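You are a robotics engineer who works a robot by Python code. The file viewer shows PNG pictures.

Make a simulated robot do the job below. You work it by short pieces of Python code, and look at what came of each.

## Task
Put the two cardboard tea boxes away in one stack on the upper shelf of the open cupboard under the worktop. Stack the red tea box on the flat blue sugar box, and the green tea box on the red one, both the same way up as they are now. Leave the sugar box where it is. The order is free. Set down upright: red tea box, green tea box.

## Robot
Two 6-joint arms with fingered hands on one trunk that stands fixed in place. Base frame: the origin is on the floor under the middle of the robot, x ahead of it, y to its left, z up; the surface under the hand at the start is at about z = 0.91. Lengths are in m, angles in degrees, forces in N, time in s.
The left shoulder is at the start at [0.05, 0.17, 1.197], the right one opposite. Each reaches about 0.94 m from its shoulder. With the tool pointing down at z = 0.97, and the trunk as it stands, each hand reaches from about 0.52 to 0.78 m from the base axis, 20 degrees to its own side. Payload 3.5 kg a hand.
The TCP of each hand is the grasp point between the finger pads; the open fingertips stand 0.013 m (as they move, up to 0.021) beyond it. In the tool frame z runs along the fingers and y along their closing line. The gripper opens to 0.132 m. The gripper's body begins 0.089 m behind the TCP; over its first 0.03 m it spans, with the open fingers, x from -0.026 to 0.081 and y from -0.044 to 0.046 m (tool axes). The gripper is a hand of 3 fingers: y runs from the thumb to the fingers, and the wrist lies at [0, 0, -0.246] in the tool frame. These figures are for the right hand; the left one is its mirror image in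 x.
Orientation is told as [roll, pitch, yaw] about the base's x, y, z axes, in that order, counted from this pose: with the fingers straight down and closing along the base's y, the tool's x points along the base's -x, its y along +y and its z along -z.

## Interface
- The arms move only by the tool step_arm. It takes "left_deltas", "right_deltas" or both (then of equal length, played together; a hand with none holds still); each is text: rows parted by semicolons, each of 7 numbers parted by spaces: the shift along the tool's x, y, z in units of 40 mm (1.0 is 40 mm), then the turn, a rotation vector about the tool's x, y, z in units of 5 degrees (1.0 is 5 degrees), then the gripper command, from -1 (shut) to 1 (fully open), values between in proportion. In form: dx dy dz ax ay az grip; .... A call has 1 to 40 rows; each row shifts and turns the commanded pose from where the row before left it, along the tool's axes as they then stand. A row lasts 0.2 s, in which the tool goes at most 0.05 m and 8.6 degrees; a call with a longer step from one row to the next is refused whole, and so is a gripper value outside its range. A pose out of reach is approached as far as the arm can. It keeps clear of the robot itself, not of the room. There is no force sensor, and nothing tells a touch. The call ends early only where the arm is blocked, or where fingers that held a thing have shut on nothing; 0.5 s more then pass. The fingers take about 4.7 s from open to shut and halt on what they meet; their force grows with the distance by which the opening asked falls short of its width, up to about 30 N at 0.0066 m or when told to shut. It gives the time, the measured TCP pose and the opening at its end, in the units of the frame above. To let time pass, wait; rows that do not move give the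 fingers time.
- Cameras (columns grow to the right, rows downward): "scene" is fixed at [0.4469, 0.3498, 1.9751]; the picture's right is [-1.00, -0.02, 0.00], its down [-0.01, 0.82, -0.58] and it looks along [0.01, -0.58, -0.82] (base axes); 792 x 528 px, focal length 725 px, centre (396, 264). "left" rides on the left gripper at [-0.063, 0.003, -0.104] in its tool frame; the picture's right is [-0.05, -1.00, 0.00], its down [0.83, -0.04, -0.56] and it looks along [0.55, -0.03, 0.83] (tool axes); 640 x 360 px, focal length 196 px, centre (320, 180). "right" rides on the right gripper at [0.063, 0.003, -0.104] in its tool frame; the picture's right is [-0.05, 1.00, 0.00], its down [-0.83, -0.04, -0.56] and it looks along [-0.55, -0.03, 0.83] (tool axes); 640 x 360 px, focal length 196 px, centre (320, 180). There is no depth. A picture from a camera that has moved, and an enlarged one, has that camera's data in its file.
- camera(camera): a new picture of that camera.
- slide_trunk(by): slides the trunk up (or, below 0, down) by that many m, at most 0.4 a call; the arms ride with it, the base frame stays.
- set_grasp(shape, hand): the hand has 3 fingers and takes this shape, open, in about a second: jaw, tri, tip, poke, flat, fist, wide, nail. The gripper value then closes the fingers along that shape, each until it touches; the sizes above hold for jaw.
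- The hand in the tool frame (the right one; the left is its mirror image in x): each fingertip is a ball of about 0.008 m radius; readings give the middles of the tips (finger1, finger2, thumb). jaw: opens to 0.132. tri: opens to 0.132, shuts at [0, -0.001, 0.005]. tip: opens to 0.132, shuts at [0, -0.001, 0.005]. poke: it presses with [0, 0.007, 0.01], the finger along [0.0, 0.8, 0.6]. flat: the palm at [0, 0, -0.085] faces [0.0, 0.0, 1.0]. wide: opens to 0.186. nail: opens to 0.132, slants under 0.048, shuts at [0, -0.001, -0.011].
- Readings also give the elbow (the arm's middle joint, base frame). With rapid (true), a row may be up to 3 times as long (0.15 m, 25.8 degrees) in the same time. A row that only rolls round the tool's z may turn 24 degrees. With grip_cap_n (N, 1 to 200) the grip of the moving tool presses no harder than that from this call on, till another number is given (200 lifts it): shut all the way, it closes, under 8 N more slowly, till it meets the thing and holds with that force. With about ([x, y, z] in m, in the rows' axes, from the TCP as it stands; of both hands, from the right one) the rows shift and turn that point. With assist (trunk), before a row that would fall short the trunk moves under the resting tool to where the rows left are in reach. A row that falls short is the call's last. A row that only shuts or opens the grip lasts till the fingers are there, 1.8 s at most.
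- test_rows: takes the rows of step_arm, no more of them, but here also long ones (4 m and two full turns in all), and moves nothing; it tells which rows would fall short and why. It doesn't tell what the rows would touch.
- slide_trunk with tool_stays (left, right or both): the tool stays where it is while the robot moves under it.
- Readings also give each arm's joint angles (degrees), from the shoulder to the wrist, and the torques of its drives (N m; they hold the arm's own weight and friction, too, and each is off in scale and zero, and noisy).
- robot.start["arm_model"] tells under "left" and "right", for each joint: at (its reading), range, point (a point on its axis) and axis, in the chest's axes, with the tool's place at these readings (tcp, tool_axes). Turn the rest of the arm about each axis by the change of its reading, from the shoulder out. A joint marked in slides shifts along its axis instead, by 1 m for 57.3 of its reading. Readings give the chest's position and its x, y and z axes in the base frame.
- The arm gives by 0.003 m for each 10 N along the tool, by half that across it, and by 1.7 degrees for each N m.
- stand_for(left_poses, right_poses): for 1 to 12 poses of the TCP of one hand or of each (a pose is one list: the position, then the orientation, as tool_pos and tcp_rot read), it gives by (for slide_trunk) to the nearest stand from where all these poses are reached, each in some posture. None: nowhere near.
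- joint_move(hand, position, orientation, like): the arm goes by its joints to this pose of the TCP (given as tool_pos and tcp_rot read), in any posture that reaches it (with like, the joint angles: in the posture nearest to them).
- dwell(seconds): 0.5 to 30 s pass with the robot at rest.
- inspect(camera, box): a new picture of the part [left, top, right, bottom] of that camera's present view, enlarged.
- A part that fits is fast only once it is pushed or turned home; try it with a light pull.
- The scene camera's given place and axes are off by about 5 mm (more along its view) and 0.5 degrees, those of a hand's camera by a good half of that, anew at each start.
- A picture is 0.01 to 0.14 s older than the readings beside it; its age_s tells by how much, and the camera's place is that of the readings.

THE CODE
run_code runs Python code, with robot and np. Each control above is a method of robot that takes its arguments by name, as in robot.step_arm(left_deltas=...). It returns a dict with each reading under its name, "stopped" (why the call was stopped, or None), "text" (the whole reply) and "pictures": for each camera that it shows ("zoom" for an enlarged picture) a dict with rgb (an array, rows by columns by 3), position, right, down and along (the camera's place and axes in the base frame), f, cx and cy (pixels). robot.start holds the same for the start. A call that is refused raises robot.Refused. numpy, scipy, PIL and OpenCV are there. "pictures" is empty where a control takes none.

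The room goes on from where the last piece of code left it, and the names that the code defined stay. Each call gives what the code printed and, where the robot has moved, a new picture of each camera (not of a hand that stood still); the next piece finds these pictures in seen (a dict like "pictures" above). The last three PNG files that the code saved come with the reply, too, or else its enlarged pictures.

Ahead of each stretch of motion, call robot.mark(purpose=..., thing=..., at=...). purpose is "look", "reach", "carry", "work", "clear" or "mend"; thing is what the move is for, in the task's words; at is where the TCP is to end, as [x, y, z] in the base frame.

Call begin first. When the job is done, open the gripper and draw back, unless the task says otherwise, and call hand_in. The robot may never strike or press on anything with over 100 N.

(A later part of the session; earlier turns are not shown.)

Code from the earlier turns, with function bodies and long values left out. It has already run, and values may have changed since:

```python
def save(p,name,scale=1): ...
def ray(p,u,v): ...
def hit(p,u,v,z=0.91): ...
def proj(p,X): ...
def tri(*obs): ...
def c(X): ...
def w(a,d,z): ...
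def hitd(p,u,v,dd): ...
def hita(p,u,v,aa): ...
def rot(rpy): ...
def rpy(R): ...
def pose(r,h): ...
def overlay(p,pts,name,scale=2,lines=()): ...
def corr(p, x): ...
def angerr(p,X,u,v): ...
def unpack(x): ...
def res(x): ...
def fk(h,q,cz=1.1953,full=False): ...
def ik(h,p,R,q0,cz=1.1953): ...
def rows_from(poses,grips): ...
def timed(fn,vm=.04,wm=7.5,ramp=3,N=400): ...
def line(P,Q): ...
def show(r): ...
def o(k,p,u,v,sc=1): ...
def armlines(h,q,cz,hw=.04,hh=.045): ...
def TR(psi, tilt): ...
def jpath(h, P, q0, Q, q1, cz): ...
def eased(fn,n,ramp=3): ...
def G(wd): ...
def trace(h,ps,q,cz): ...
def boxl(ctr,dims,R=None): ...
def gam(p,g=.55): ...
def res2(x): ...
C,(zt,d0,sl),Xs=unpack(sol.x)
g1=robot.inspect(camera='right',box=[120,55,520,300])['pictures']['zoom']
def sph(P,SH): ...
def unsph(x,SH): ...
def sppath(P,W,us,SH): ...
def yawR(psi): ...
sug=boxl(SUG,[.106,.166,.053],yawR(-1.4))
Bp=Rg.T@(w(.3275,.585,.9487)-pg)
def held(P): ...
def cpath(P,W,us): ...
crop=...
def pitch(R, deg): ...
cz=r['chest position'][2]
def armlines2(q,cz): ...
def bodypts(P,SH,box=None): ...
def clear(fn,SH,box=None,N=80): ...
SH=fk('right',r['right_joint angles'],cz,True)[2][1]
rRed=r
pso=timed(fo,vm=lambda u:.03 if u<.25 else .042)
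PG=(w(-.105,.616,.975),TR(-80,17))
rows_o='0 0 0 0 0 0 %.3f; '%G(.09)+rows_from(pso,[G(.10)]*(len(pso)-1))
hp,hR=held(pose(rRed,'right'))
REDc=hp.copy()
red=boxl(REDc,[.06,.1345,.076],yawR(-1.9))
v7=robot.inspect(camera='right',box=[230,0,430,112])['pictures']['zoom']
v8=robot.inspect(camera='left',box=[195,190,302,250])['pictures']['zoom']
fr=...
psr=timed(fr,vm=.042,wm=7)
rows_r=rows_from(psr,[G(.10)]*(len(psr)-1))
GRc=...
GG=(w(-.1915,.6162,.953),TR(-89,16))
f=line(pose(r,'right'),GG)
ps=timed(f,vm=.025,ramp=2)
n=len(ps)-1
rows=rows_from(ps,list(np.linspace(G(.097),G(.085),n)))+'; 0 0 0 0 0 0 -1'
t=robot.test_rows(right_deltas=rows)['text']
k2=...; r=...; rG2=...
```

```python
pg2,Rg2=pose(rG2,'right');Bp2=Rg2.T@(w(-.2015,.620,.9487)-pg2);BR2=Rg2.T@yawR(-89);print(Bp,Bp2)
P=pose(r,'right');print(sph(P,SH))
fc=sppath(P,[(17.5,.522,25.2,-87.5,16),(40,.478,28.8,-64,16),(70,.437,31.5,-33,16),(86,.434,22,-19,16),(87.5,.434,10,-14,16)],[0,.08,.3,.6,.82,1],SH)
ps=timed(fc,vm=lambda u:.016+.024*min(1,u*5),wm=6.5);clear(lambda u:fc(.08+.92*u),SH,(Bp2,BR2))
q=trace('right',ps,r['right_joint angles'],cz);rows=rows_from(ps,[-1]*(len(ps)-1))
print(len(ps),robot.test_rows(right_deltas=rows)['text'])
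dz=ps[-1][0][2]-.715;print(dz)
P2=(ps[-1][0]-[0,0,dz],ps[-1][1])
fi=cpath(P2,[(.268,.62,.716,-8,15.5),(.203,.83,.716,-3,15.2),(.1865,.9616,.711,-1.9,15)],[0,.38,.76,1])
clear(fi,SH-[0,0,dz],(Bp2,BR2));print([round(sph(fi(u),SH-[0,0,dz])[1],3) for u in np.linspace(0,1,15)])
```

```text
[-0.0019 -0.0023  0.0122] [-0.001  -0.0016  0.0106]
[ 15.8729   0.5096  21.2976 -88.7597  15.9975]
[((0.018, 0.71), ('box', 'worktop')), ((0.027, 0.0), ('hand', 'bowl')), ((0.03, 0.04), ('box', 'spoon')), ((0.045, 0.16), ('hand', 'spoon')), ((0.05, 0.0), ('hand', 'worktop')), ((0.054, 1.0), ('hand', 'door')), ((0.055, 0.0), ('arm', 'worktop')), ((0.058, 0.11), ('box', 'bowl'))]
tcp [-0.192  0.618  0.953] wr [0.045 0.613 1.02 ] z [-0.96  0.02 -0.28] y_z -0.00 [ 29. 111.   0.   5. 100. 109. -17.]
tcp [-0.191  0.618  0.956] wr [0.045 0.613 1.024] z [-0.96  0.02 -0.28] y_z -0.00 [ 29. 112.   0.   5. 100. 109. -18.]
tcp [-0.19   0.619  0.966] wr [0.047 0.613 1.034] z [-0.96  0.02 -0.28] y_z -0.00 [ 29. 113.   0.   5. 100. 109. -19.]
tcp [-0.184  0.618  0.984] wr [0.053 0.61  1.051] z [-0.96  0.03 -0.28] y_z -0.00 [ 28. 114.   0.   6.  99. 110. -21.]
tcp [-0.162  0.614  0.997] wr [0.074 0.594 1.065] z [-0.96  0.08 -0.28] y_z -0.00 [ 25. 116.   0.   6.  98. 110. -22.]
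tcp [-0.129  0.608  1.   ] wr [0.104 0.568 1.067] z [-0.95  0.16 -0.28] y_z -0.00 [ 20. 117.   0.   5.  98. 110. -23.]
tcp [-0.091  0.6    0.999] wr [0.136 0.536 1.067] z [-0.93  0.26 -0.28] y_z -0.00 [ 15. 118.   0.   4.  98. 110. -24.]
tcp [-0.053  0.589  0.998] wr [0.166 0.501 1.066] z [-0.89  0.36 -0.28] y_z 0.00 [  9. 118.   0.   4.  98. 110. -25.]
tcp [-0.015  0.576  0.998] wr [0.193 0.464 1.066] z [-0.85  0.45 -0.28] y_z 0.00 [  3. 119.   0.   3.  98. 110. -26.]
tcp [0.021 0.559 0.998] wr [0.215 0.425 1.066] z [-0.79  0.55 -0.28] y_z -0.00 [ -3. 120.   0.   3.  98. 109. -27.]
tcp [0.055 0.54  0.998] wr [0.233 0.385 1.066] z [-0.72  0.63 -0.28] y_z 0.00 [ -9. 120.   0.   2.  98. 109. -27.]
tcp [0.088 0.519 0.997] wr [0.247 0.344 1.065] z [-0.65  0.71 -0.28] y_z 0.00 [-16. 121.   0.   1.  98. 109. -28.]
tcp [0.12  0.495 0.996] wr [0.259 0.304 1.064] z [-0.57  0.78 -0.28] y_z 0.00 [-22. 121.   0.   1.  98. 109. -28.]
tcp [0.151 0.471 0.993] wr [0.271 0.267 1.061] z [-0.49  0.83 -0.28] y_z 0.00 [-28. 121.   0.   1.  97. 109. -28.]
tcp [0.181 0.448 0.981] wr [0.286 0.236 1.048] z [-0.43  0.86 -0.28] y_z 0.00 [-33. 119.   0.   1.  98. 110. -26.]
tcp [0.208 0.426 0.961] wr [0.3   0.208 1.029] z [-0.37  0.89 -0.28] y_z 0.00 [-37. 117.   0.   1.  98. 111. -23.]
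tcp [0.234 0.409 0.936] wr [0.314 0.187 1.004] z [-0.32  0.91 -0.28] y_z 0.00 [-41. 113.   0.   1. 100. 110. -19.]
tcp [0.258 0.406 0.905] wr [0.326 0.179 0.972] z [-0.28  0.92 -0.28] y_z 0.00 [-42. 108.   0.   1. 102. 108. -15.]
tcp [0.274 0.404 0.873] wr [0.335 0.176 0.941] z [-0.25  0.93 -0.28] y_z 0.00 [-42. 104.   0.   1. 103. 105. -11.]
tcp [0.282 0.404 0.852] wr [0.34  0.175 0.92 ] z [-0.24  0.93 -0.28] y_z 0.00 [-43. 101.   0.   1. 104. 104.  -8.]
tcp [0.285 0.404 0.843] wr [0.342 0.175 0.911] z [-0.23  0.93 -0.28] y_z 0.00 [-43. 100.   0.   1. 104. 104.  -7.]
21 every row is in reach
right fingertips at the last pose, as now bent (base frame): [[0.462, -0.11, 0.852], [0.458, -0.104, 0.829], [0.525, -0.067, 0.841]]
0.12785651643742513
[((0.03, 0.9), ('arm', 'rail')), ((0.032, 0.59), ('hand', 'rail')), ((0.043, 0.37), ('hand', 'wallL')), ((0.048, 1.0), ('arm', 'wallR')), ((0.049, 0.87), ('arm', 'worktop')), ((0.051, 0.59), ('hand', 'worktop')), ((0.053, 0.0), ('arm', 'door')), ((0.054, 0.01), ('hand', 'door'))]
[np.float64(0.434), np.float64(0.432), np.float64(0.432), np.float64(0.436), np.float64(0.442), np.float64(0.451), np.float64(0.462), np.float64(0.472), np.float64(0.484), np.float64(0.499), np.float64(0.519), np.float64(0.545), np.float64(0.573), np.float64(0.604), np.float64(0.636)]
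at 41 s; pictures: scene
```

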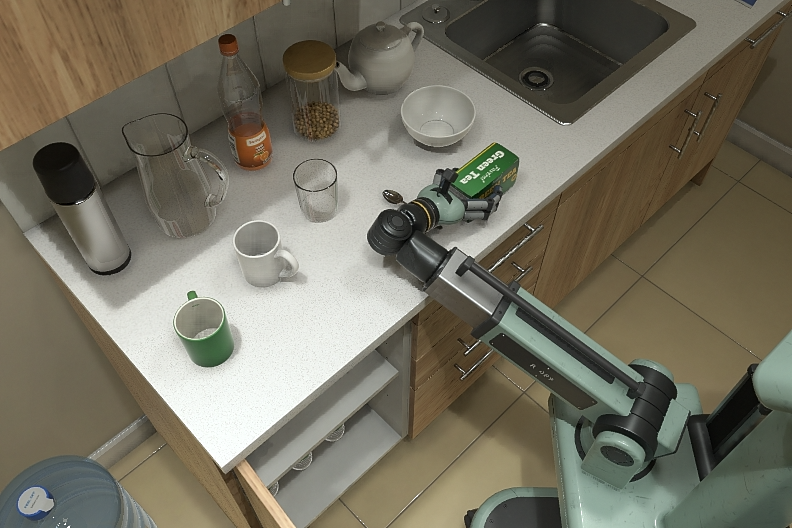

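```python
fc=sppath(P,[(17.5,.522,25.2,-87.5,16),(40,.478,28.8,-64,16),(75,.436,32,-30,16),(87.5,.434,23,-19,16),(88,.434,10,-14,16)],[0,.08,.3,.63,.83,1],SH)
ps=timed(fc,vm=lambda u:.016+.024*min(1,u*5),wm=6.5);clear(lambda u:fc(.08+.92*u),SH,(Bp2,BR2))
rows=rows_from(ps,[-1]*(len(ps)-1))
t=robot.test_rows(right_deltas=rows)['text'];print(t)
if t.startswith('every row'):
    robot.mark(purpose='carry',thing='green tea box',at=[*ps[-1][0][:2].round(3).tolist(),0.716])
    r=robot.step_arm(right_deltas=rows);show(r)
    if r['stopped'] is None and r['right_width']>.055 and c(r['right_tool_pos'])[1]<.42:
        r=robot.slide_trunk(by=round(.715-r['right_tool_pos'][2],3));show(r)
        k3=robot.inspect(camera='right',box=[120,55,520,300])['pictures']['zoom']
        save({'rgb':(np.asarray(k2['rgb']).astype(float)+np.asarray(k3['rgb']))/2},'b.png',2)
        k4=robot.inspect(camera='right',box=[230,10,390,100])['pictures']['zoom']
        overlay(gam(corr(k4,C['r'])),[],'a.png',2,sug+red)
```

```text
[((0.027, 0.0), ('hand', 'bowl')), ((0.03, 0.05), ('box', 'spoon')), ((0.035, 0.71), ('box', 'worktop')), ((0.045, 0.18), ('hand', 'spoon')), ((0.05, 0.0), ('hand', 'worktop')), ((0.054, 1.0), ('hand', 'door')), ((0.055, 0.0), ('arm', 'worktop')), ((0.058, 0.13), ('box', 'bowl'))]
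every row is in reach
right fingertips at the last pose, as now bent (base frame): [[0.459, -0.107, 0.852], [0.456, -0.102, 0.829], [0.523, -0.064, 0.841]]
stopped None t 46.6 chest [-0.0006, 0.0014, 0.8354]
left [ 0.5346 -0.138   0.677 ] [-0.5, 34.9, 134.5] 0.1319 [72.1, 95.9, 0.0, 0.4, 32.8, -110.0, 160.2] [-0.06, 8.37, -0.6, 3.55, 0.63, -0.6, -0.04]
right [0.2861 0.4016 0.8406] [0.2, 73.8, 121.1] 0.0601 [-42.6, 99.8, 0.0, 0.9, 104.4, 103.9, -6.5] [-0.52, 8.97, 0.24, 3.32, -1.24, -0.13, 0.13]
stopped None t 48.6 chest [-0.0, 0.0007, 0.7109]
left [ 0.535  -0.1385  0.5523] [-0.5, 34.9, 134.4] 0.1319 [72.0, 95.8, 0.0, 0.4, 32.8, -109.9, 160.1] [0.08, 8.07, -0.59, 3.63, 0.59, -0.52, -0.08]
right [0.2861 0.4039 0.7171] [0.2, 73.8, 121.1] 0.0601 [-42.5, 99.8, 0.0, 0.9, 104.4, 103.8, -6.4] [-0.62, 8.24, 0.04, 3.42, -1.24, -0.19, 0.17]
at 49 s; pictures: scene, right, left, b.png, a.png
```

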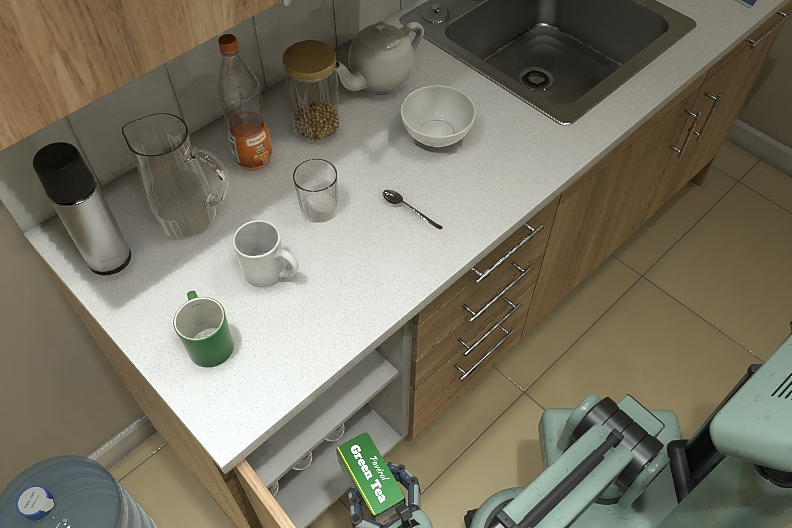

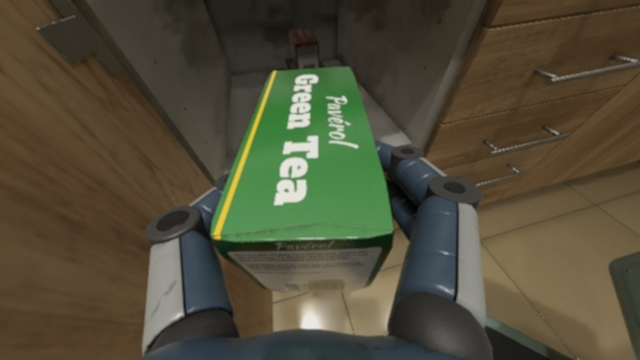

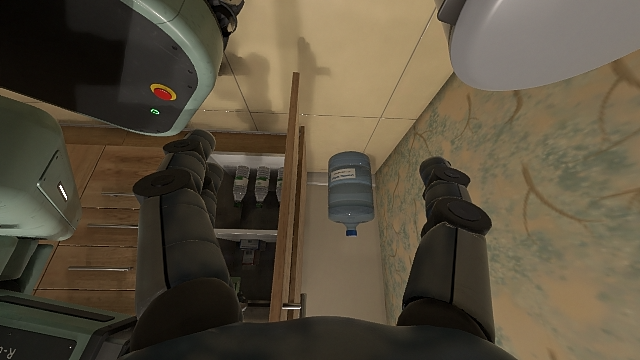

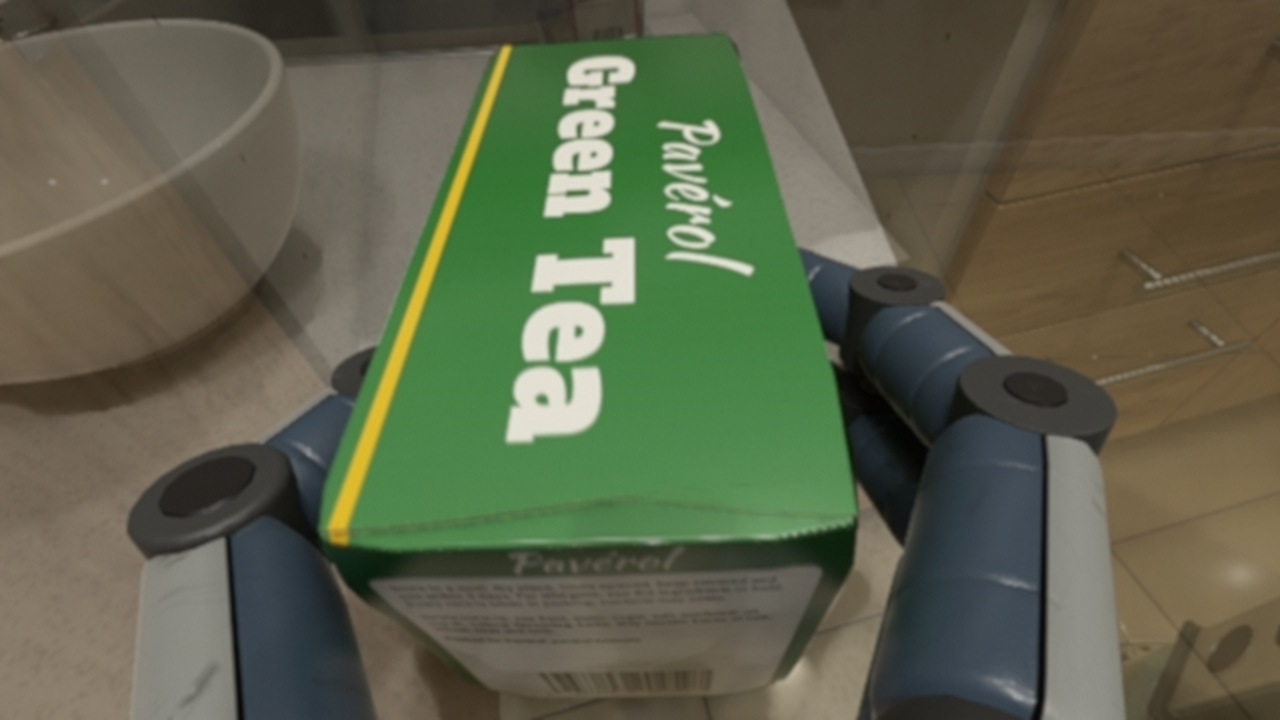

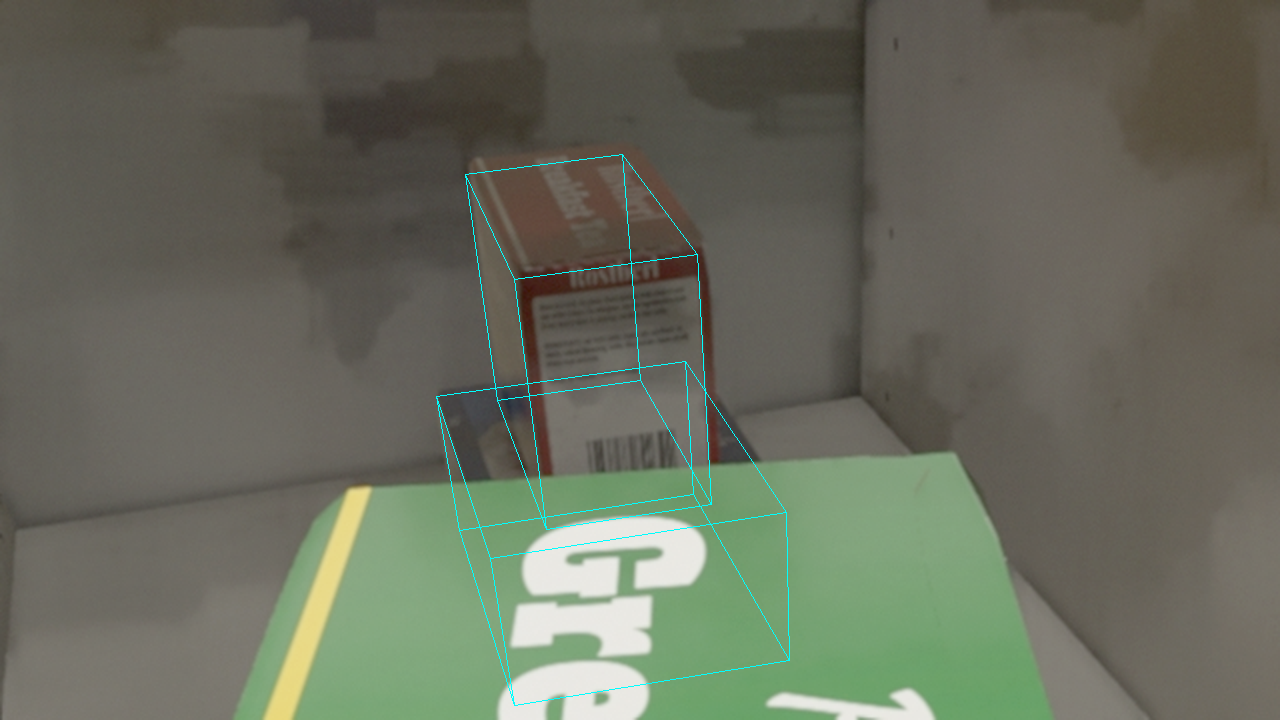

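```python
cz=r['chest position'][2];SH=fk('right',r['right_joint angles'],cz,True)[2][1]
m0=robot.inspect(camera='left',box=[195,225,302,285])['pictures']['zoom']
fi=cpath(pose(r,'right'),[(.262,.62,.717,-8,15.6),(.201,.83,.718,-3,15.2),(.1868,.9616,.712,-1.6,15)],[0,.38,.76,1])
clear(fi,SH,(Bp2,BR2));print(min(sph(fi(u),SH)[1] for u in np.linspace(0,1,30)))
ps=timed(fi,vm=lambda u:.04 if u<.7 else .028);rows=rows_from(ps,[-1]*(len(ps)-1))
t=robot.test_rows(right_deltas=rows)['text'];print(t)
if t.startswith('every row'):
    robot.mark(purpose='carry',thing='green tea box',at=w(.1868,.9616,.697).round(3).tolist())
    r=robot.step_arm(right_deltas=rows);show(r)
    m1=robot.inspect(camera='left',box=[195,225,302,285])['pictures']['zoom']
    crop(m0,(230,50,430,230),'a.png');crop(m1,(230,50,430,230),'b.png')
    m2=robot.inspect(camera='right',box=[180,190,440,336])['pictures']['zoom']
    P=pose(r,'right');hp,hR=P[0]+P[1]@Bp2,P[1]@BR2;print(c(hp),hR[2])
    overlay(gam(corr(m2,C['r']),.45),[],'c.png',2,red)
```

```text
[((0.028, 0.9), ('arm', 'rail')), ((0.03, 0.52), ('hand', 'rail')), ((0.047, 0.84), ('arm', 'worktop')), ((0.048, 0.33), ('hand', 'wallL')), ((0.048, 1.0), ('arm', 'wallR')), ((0.049, 0.52), ('hand', 'worktop')), ((0.051, 0.0), ('arm', 'door')), ((0.052, 0.0), ('hand', 'door')), ((0.059, 1.0), ('arm', 'drawers'))]
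0.43141594496714814
every row is in reach
right fingertips at the last pose, as now bent (base frame): [[0.79, -0.577, 0.722], [0.786, -0.573, 0.699], [0.844, -0.522, 0.711]]
stopped None t 53.0 chest [0.0002, 0.0003, 0.7109]
left [ 0.5344 -0.1379  0.5524] [-0.5, 34.9, 134.4] 0.1319 [72.0, 95.7, 0.0, 0.4, 32.8, -109.8, 160.0] [-0.01, 8.46, -0.5, 3.42, 0.63, -0.62, -0.02]
right [0.1878 0.961  0.7107] [0.4, 74.9, 133.8] 0.0601 [18.8, 95.7, 0.0, 12.3, 127.4, 34.5, -35.1] [-0.36, 15.29, 0.11, 2.23, -0.53, -0.89, 0.08]
[0.1892 0.971  0.7069] [-0.0066  0.0157  0.9999]
at 53 s; pictures: scene, right, a.png, b.png, c.png
```

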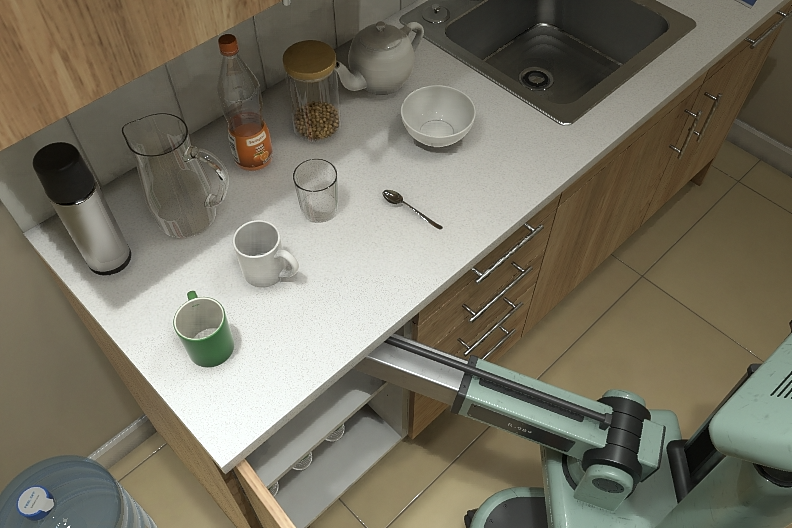

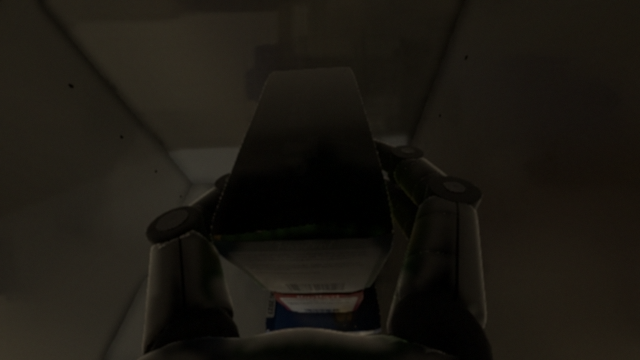

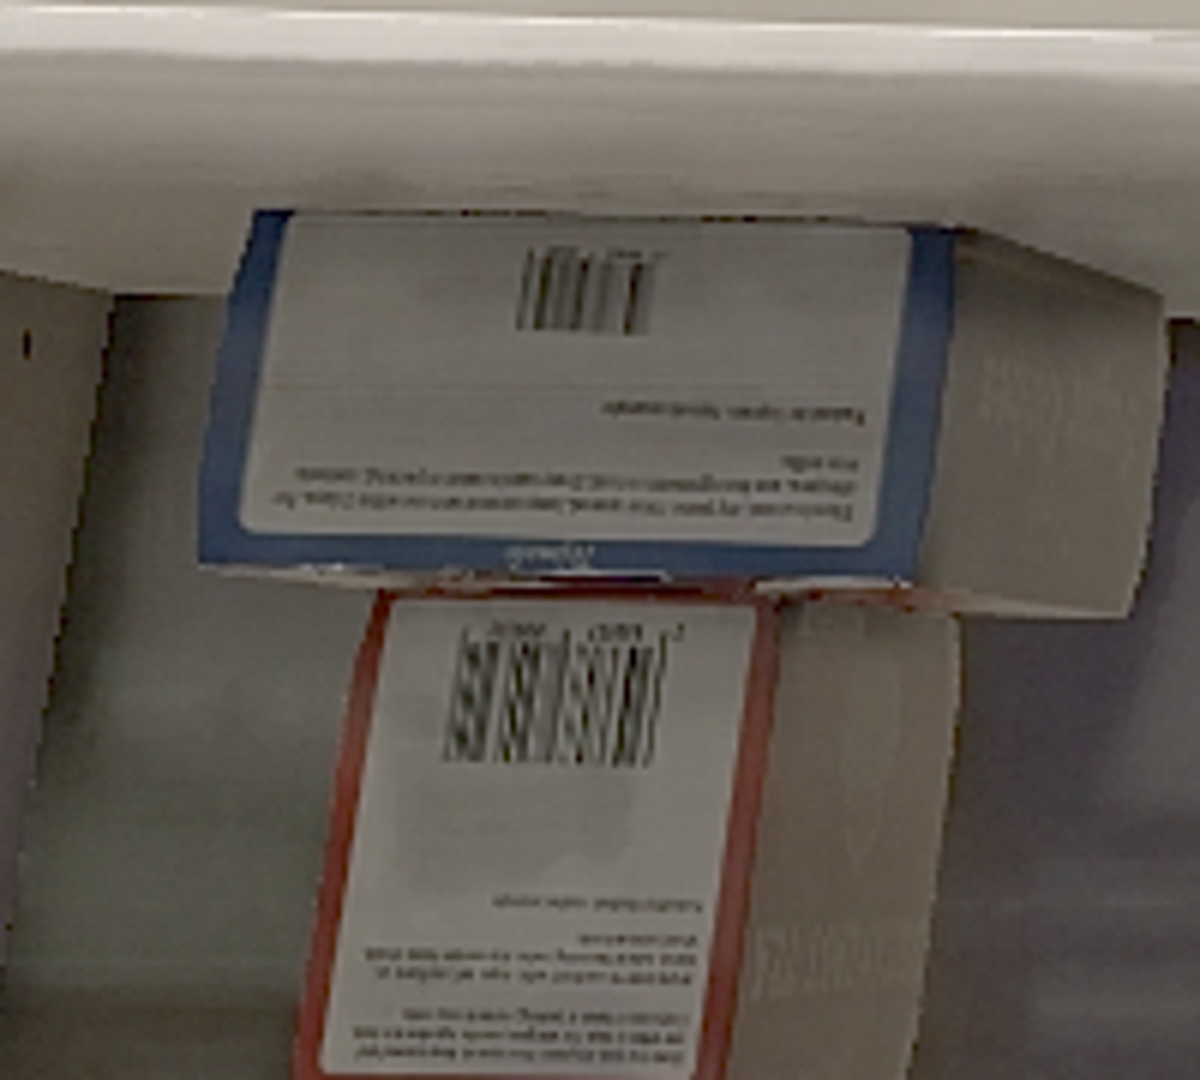

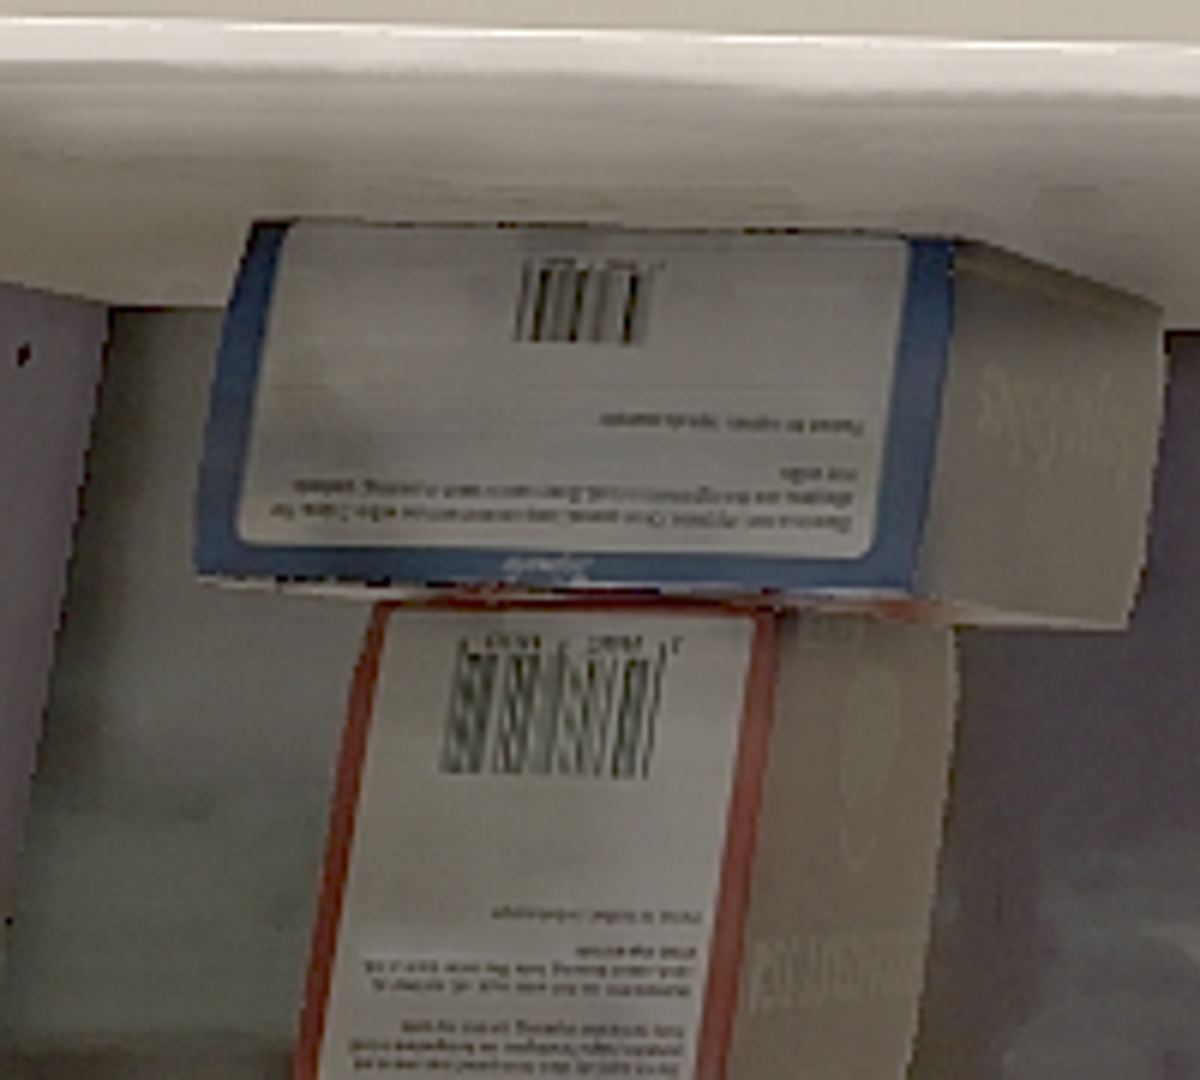

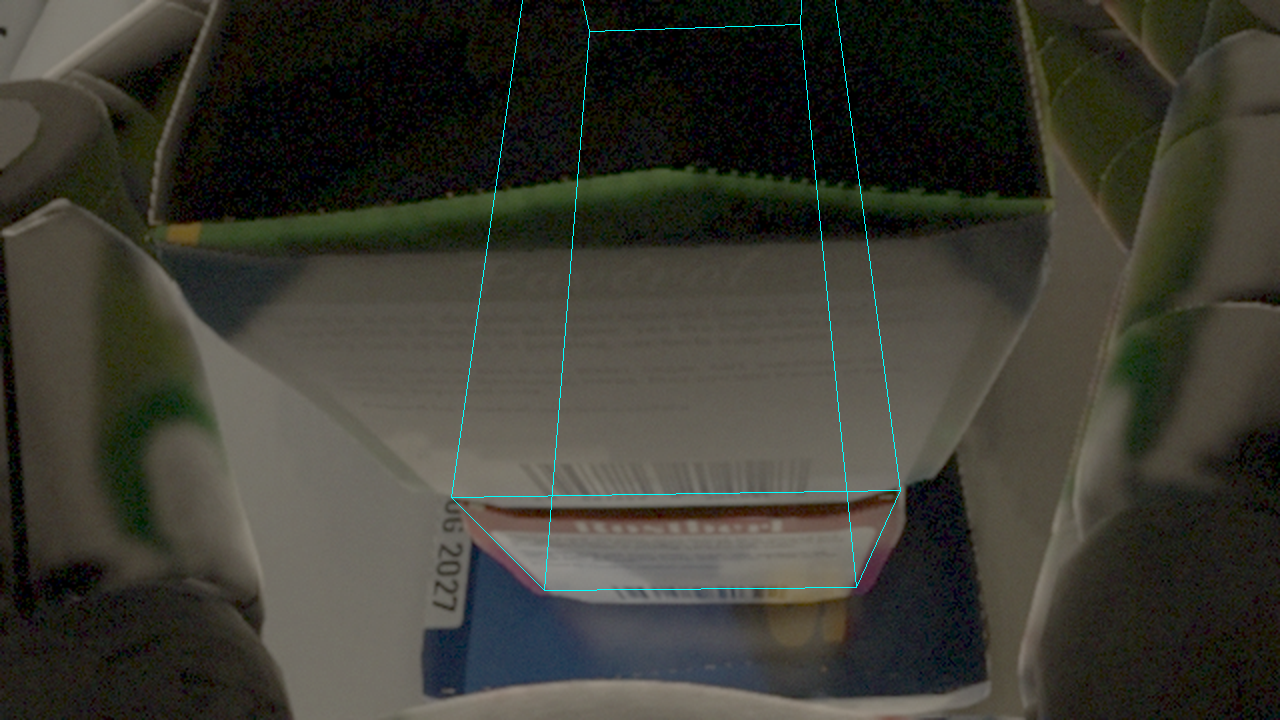

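```python
crop(m1,(230,170,430,360),'b.png',6,.45)
overlay(gam(corr(m1,C['l'])),[],'a.png',2.5,red+boxl(hp,[.06,.1345,.076],hR))
```

```text
at 53 s; pictures: b.png, a.png
```

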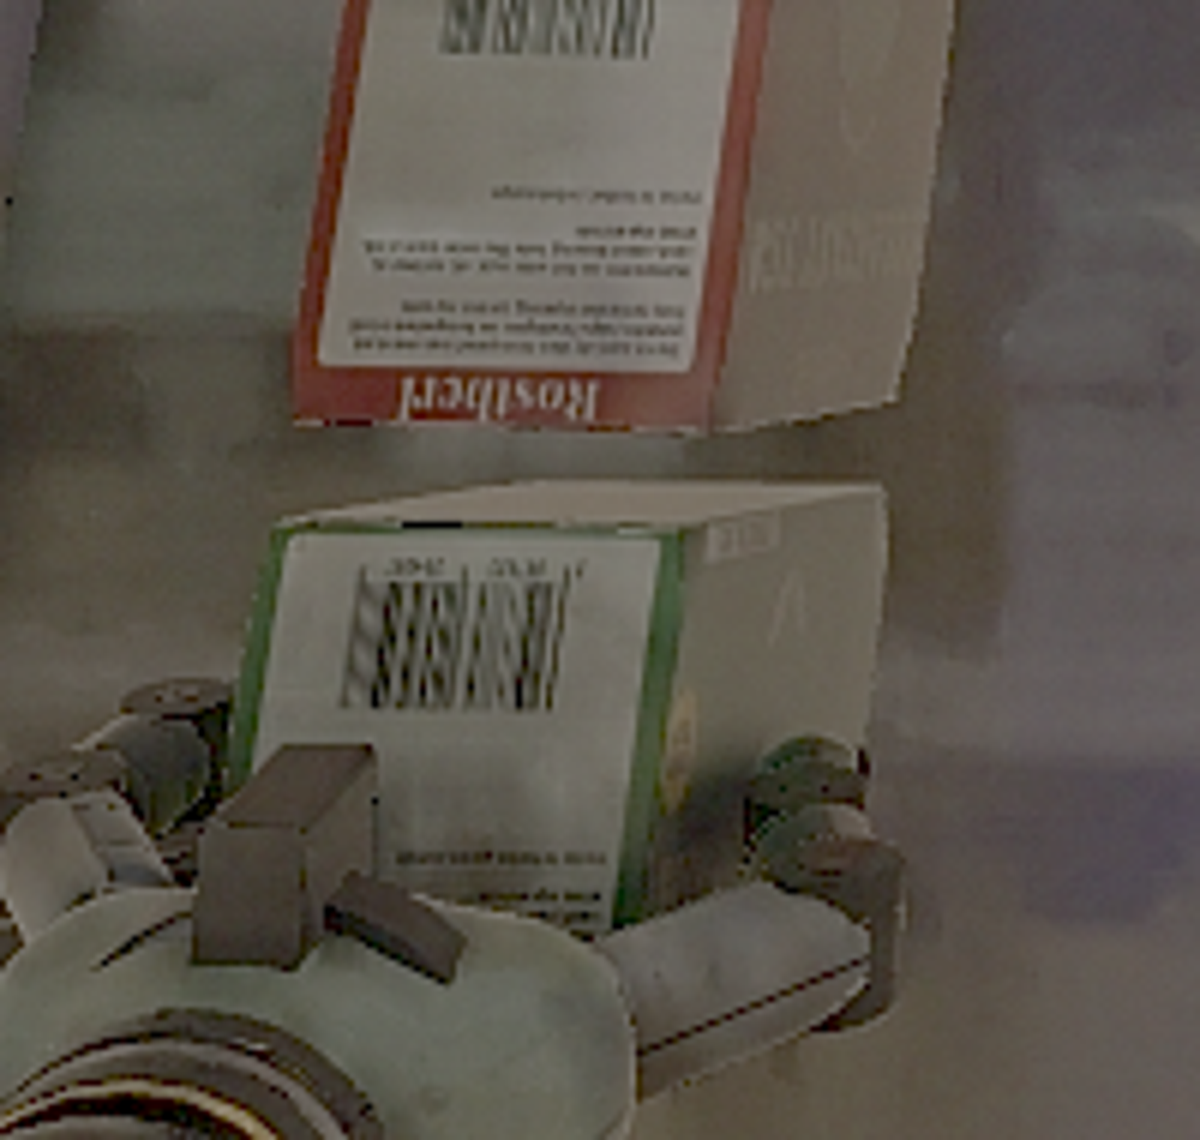

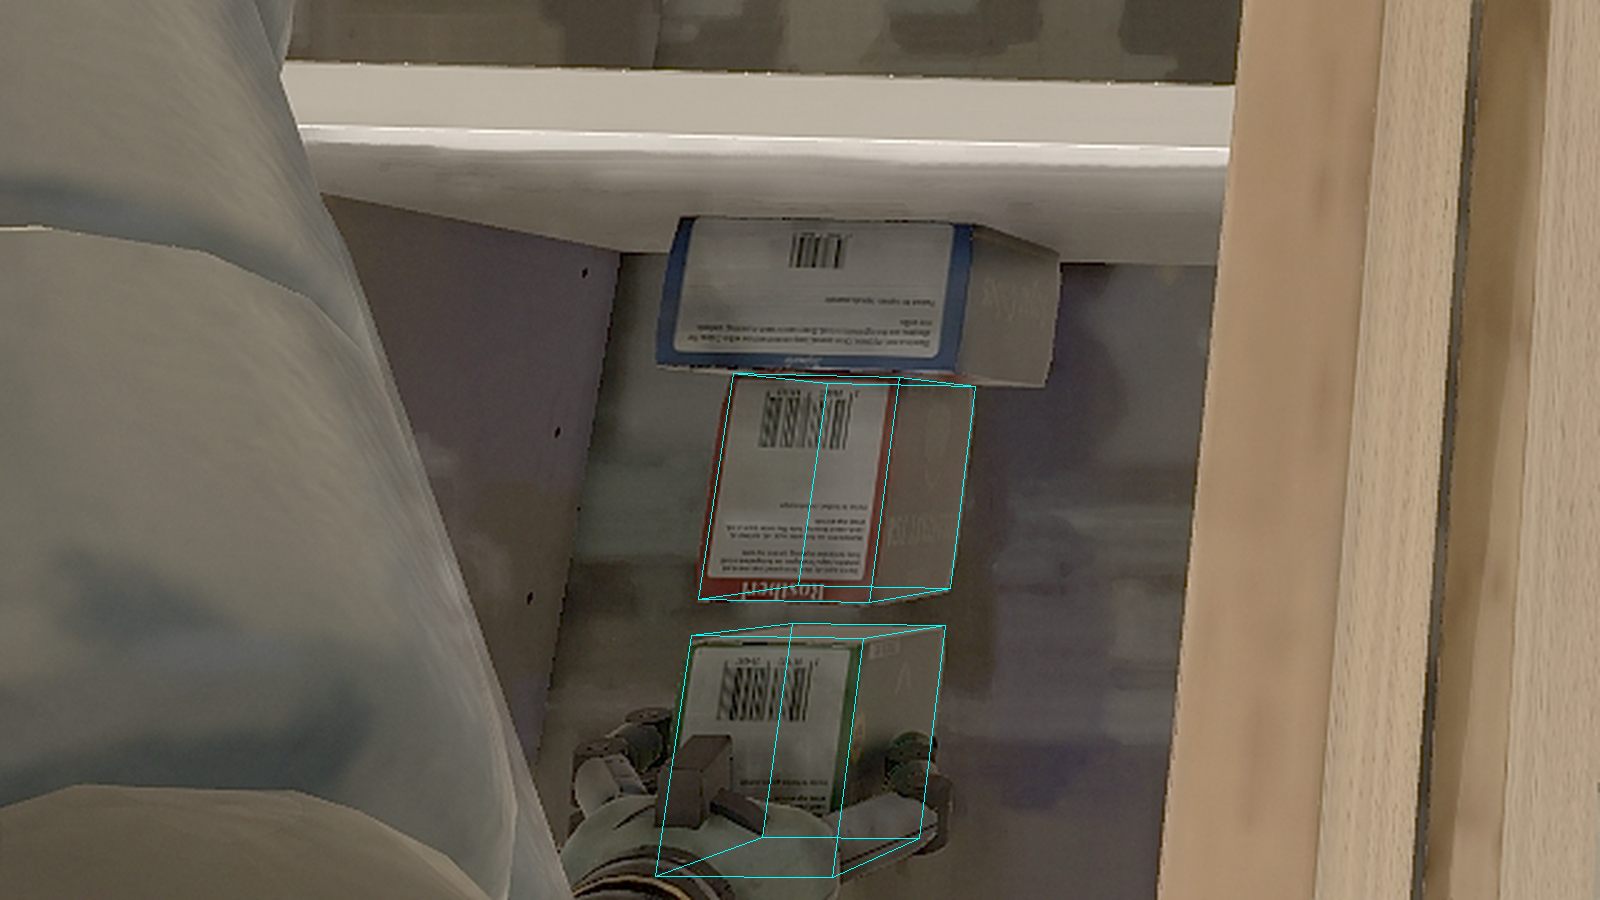

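```python
P=pose(r,'right');Q=(P[0]+w(.0003,.0005,-.0145),P[1])
f=line(P,Q);ps=[f(u) for u in (0,.35,.68,.88,1)]
r=robot.step_arm(right_deltas=rows_from(ps,[-1]*4));show(r)
m3=robot.inspect(camera='left',box=[195,225,302,285])['pictures']['zoom'];crop(m3,(230,170,430,360),'b.png',6,.45)
```

```text
stopped None t 54.0 chest [0.0001, 0.0003, 0.7109]
left [ 0.5344 -0.138   0.5525] [-0.5, 34.9, 134.4] 0.1319 [72.0, 95.7, 0.0, 0.4, 32.8, -109.8, 160.0] [0.02, 8.28, -0.58, 3.09, 0.64, -0.58, -0.03]
right [0.1868 0.9615 0.6982] [0.3, 75.0, 133.8] 0.0601 [18.9, 94.6, 0.0, 12.3, 126.0, 33.8, -33.5] [-0.82, 12.91, 0.2, 1.03, -0.54, -0.58, 0.12]
at 54 s; pictures: scene, right, b.png
```

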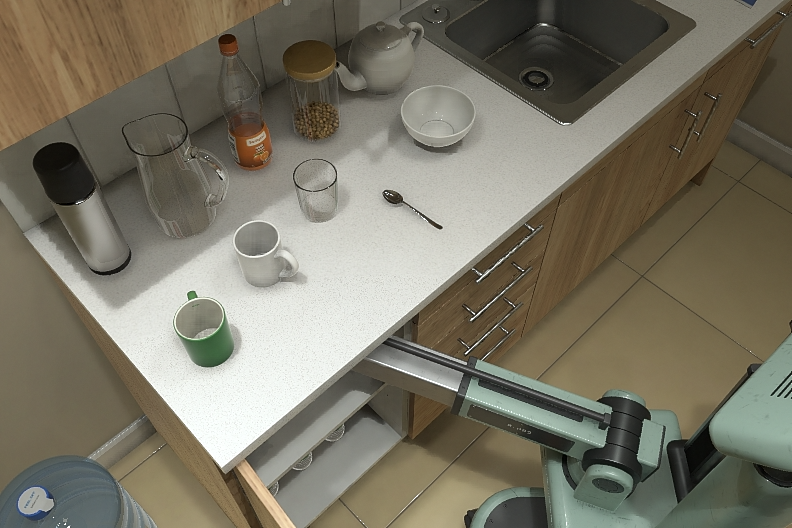

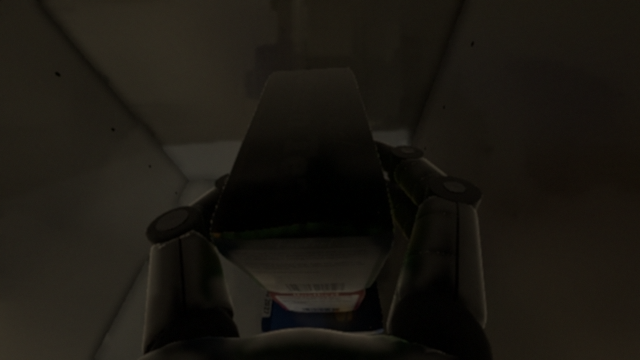

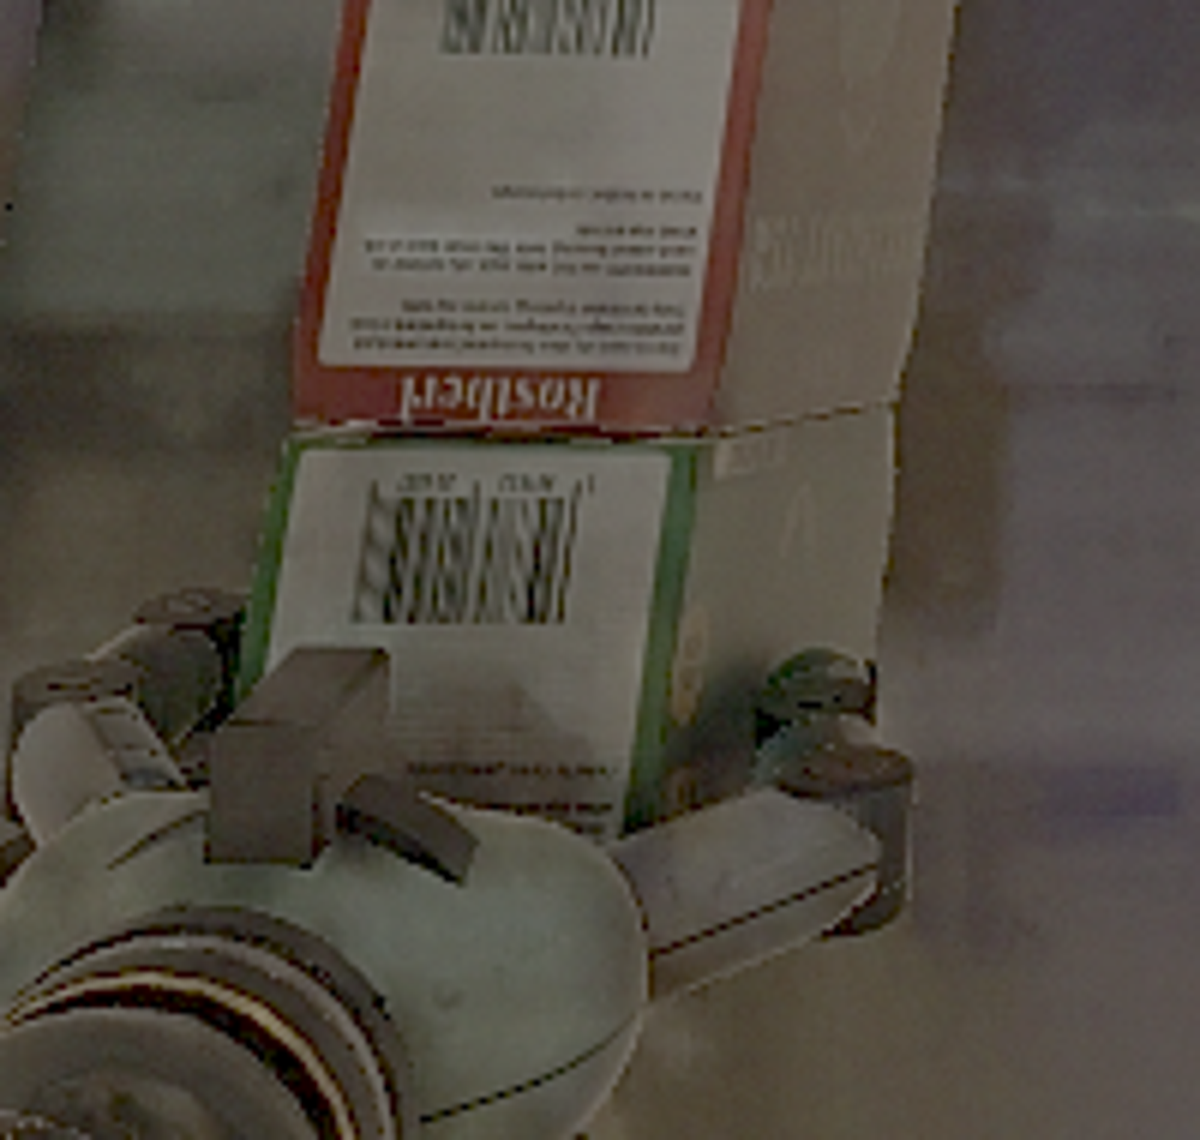

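```python
P=pose(r,'right');pc0=c(P[0])
fo=cpath(P,[(pc0[0]+.003,.87,.70,-1.6,15),(.215,.73,.70,-4,15),(.283,.49,.70,-10,15)],[0,.2,.5,1])
pso=timed(fo,vm=lambda u:.03 if u<.22 else .042);clear(fo,SH);print(min(sph(fo(u),SH)[1] for u in np.linspace(0,1,30)))
rows_o='0 0 0 0 0 0 %.3f; '%G(.09)+rows_from(pso,[G(.11)]*(len(pso)-1))
t=robot.test_rows(right_deltas=rows_o)['text'];print(t)
if t.startswith('every row'):
    robot.mark(purpose='clear',thing='green tea box',at=pso[-1][0].round(3).tolist())
    r=robot.step_arm(right_deltas=rows_o);show(r)
    e1=robot.inspect(camera='right',box=[215,0,435,124])['pictures']['zoom']
    overlay(gam(corr(e1,C['r'])),[],'a.png',2,sug)
    e2=robot.inspect(camera='left',box=[195,228,302,288])['pictures']['zoom']
    save({'rgb':gam(e2)['rgb'][::-1,::-1]},'b.png',2.5)
```

```text
[((0.042, 0.1), ('arm', 'rail')), ((0.048, 0.0), ('arm', 'wallR')), ((0.049, 0.61), ('hand', 'rail')), ((0.057, 1.0), ('hand', 'door')), ((0.059, 0.0), ('arm', 'drawers'))]
0.4173625318813773
right hand would fall short: row 14 (row 14: joint 3 at its end (1 is at the shoulder); short by 0.04 m and 1.0 degrees; another posture of the arm reaches the last pose; with assist the robot looks for a place from which the rows are in reach)
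right fingertips at the last pose, as now bent (base frame): [[0.522, -0.172, 0.708], [0.519, -0.167, 0.684], [0.583, -0.125, 0.696]]
at 54 s; pictures: scene
```

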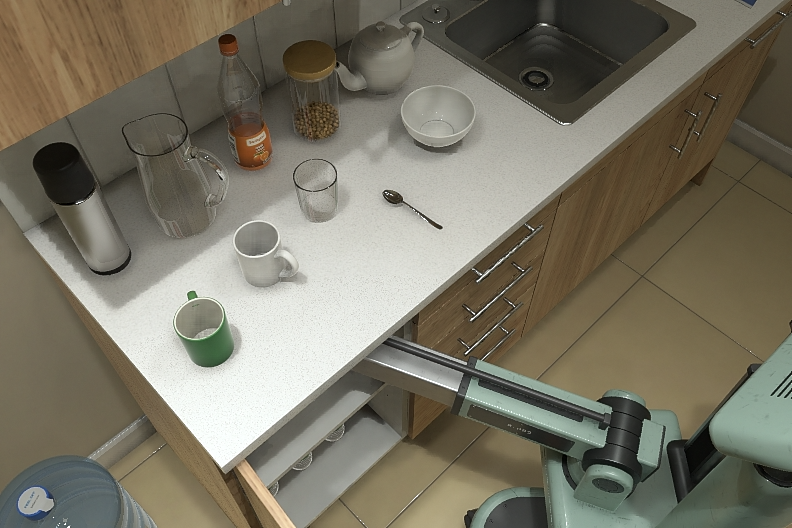

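```python
fo=cpath(P,[(pc0[0]+.003,.87,.70,-1.6,15),(.26,.62,.70,-8,15),(.283,.49,.70,-13,15)],[0,.2,.73,1])
pso=timed(fo,vm=lambda u:.03 if u<.22 else .042);clear(fo,SH);print(min(sph(fo(u),SH)[1] for u in np.linspace(0,1,30)))
rows_o='0 0 0 0 0 0 %.3f; '%G(.09)+rows_from(pso,[G(.10)]*(len(pso)-1))
t=robot.test_rows(right_deltas=rows_o)['text'];print(t)
if t.startswith('every row'):
    robot.mark(purpose='clear',thing='green tea box',at=pso[-1][0].round(3).tolist())
    r=robot.step_arm(right_deltas=rows_o);show(r)
    e1=robot.inspect(camera='right',box=[215,0,435,124])['pictures']['zoom']
    overlay(gam(corr(e1,C['r'])),[],'a.png',2,sug)
    e2=robot.inspect(camera='left',box=[195,228,302,288])['pictures']['zoom']
    save({'rgb':gam(e2)['rgb'][::-1,::-1]},'b.png',2.5)
```

```text
[((0.042, 0.1), ('arm', 'rail')), ((0.048, 0.0), ('arm', 'wallR')), ((0.049, 0.61), ('hand', 'rail')), ((0.049, 0.8), ('hand', 'wallL')), ((0.056, 1.0), ('hand', 'door')), ((0.059, 0.0), ('arm', 'drawers')), ((0.059, 1.0), ('arm', 'door'))]
0.4354210377536965
every row is in reach
right fingertips at the last pose, as now bent (base frame): [[0.521, -0.171, 0.708], [0.518, -0.166, 0.685], [0.584, -0.127, 0.697]]
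stopped None t 59.0 chest [-0.0, 0.0007, 0.7109]
left [ 0.5345 -0.1382  0.5523] [-0.5, 34.9, 134.5] 0.1319 [72.1, 95.7, 0.0, 0.4, 32.8, -109.8, 160.0] [-0.01, 8.43, -0.55, 3.53, 0.64, -0.61, -0.04]
right [0.2834 0.4871 0.6976] [0.1, 75.2, 121.9] 0.0994 [-31.6, 96.4, 0.0, 1.0, 104.8, 91.4, -6.2] [-0.85, 8.12, -0.08, 2.51, -0.87, 0.04, 0.12]
at 59 s; pictures: scene, right, a.png, b.png
```

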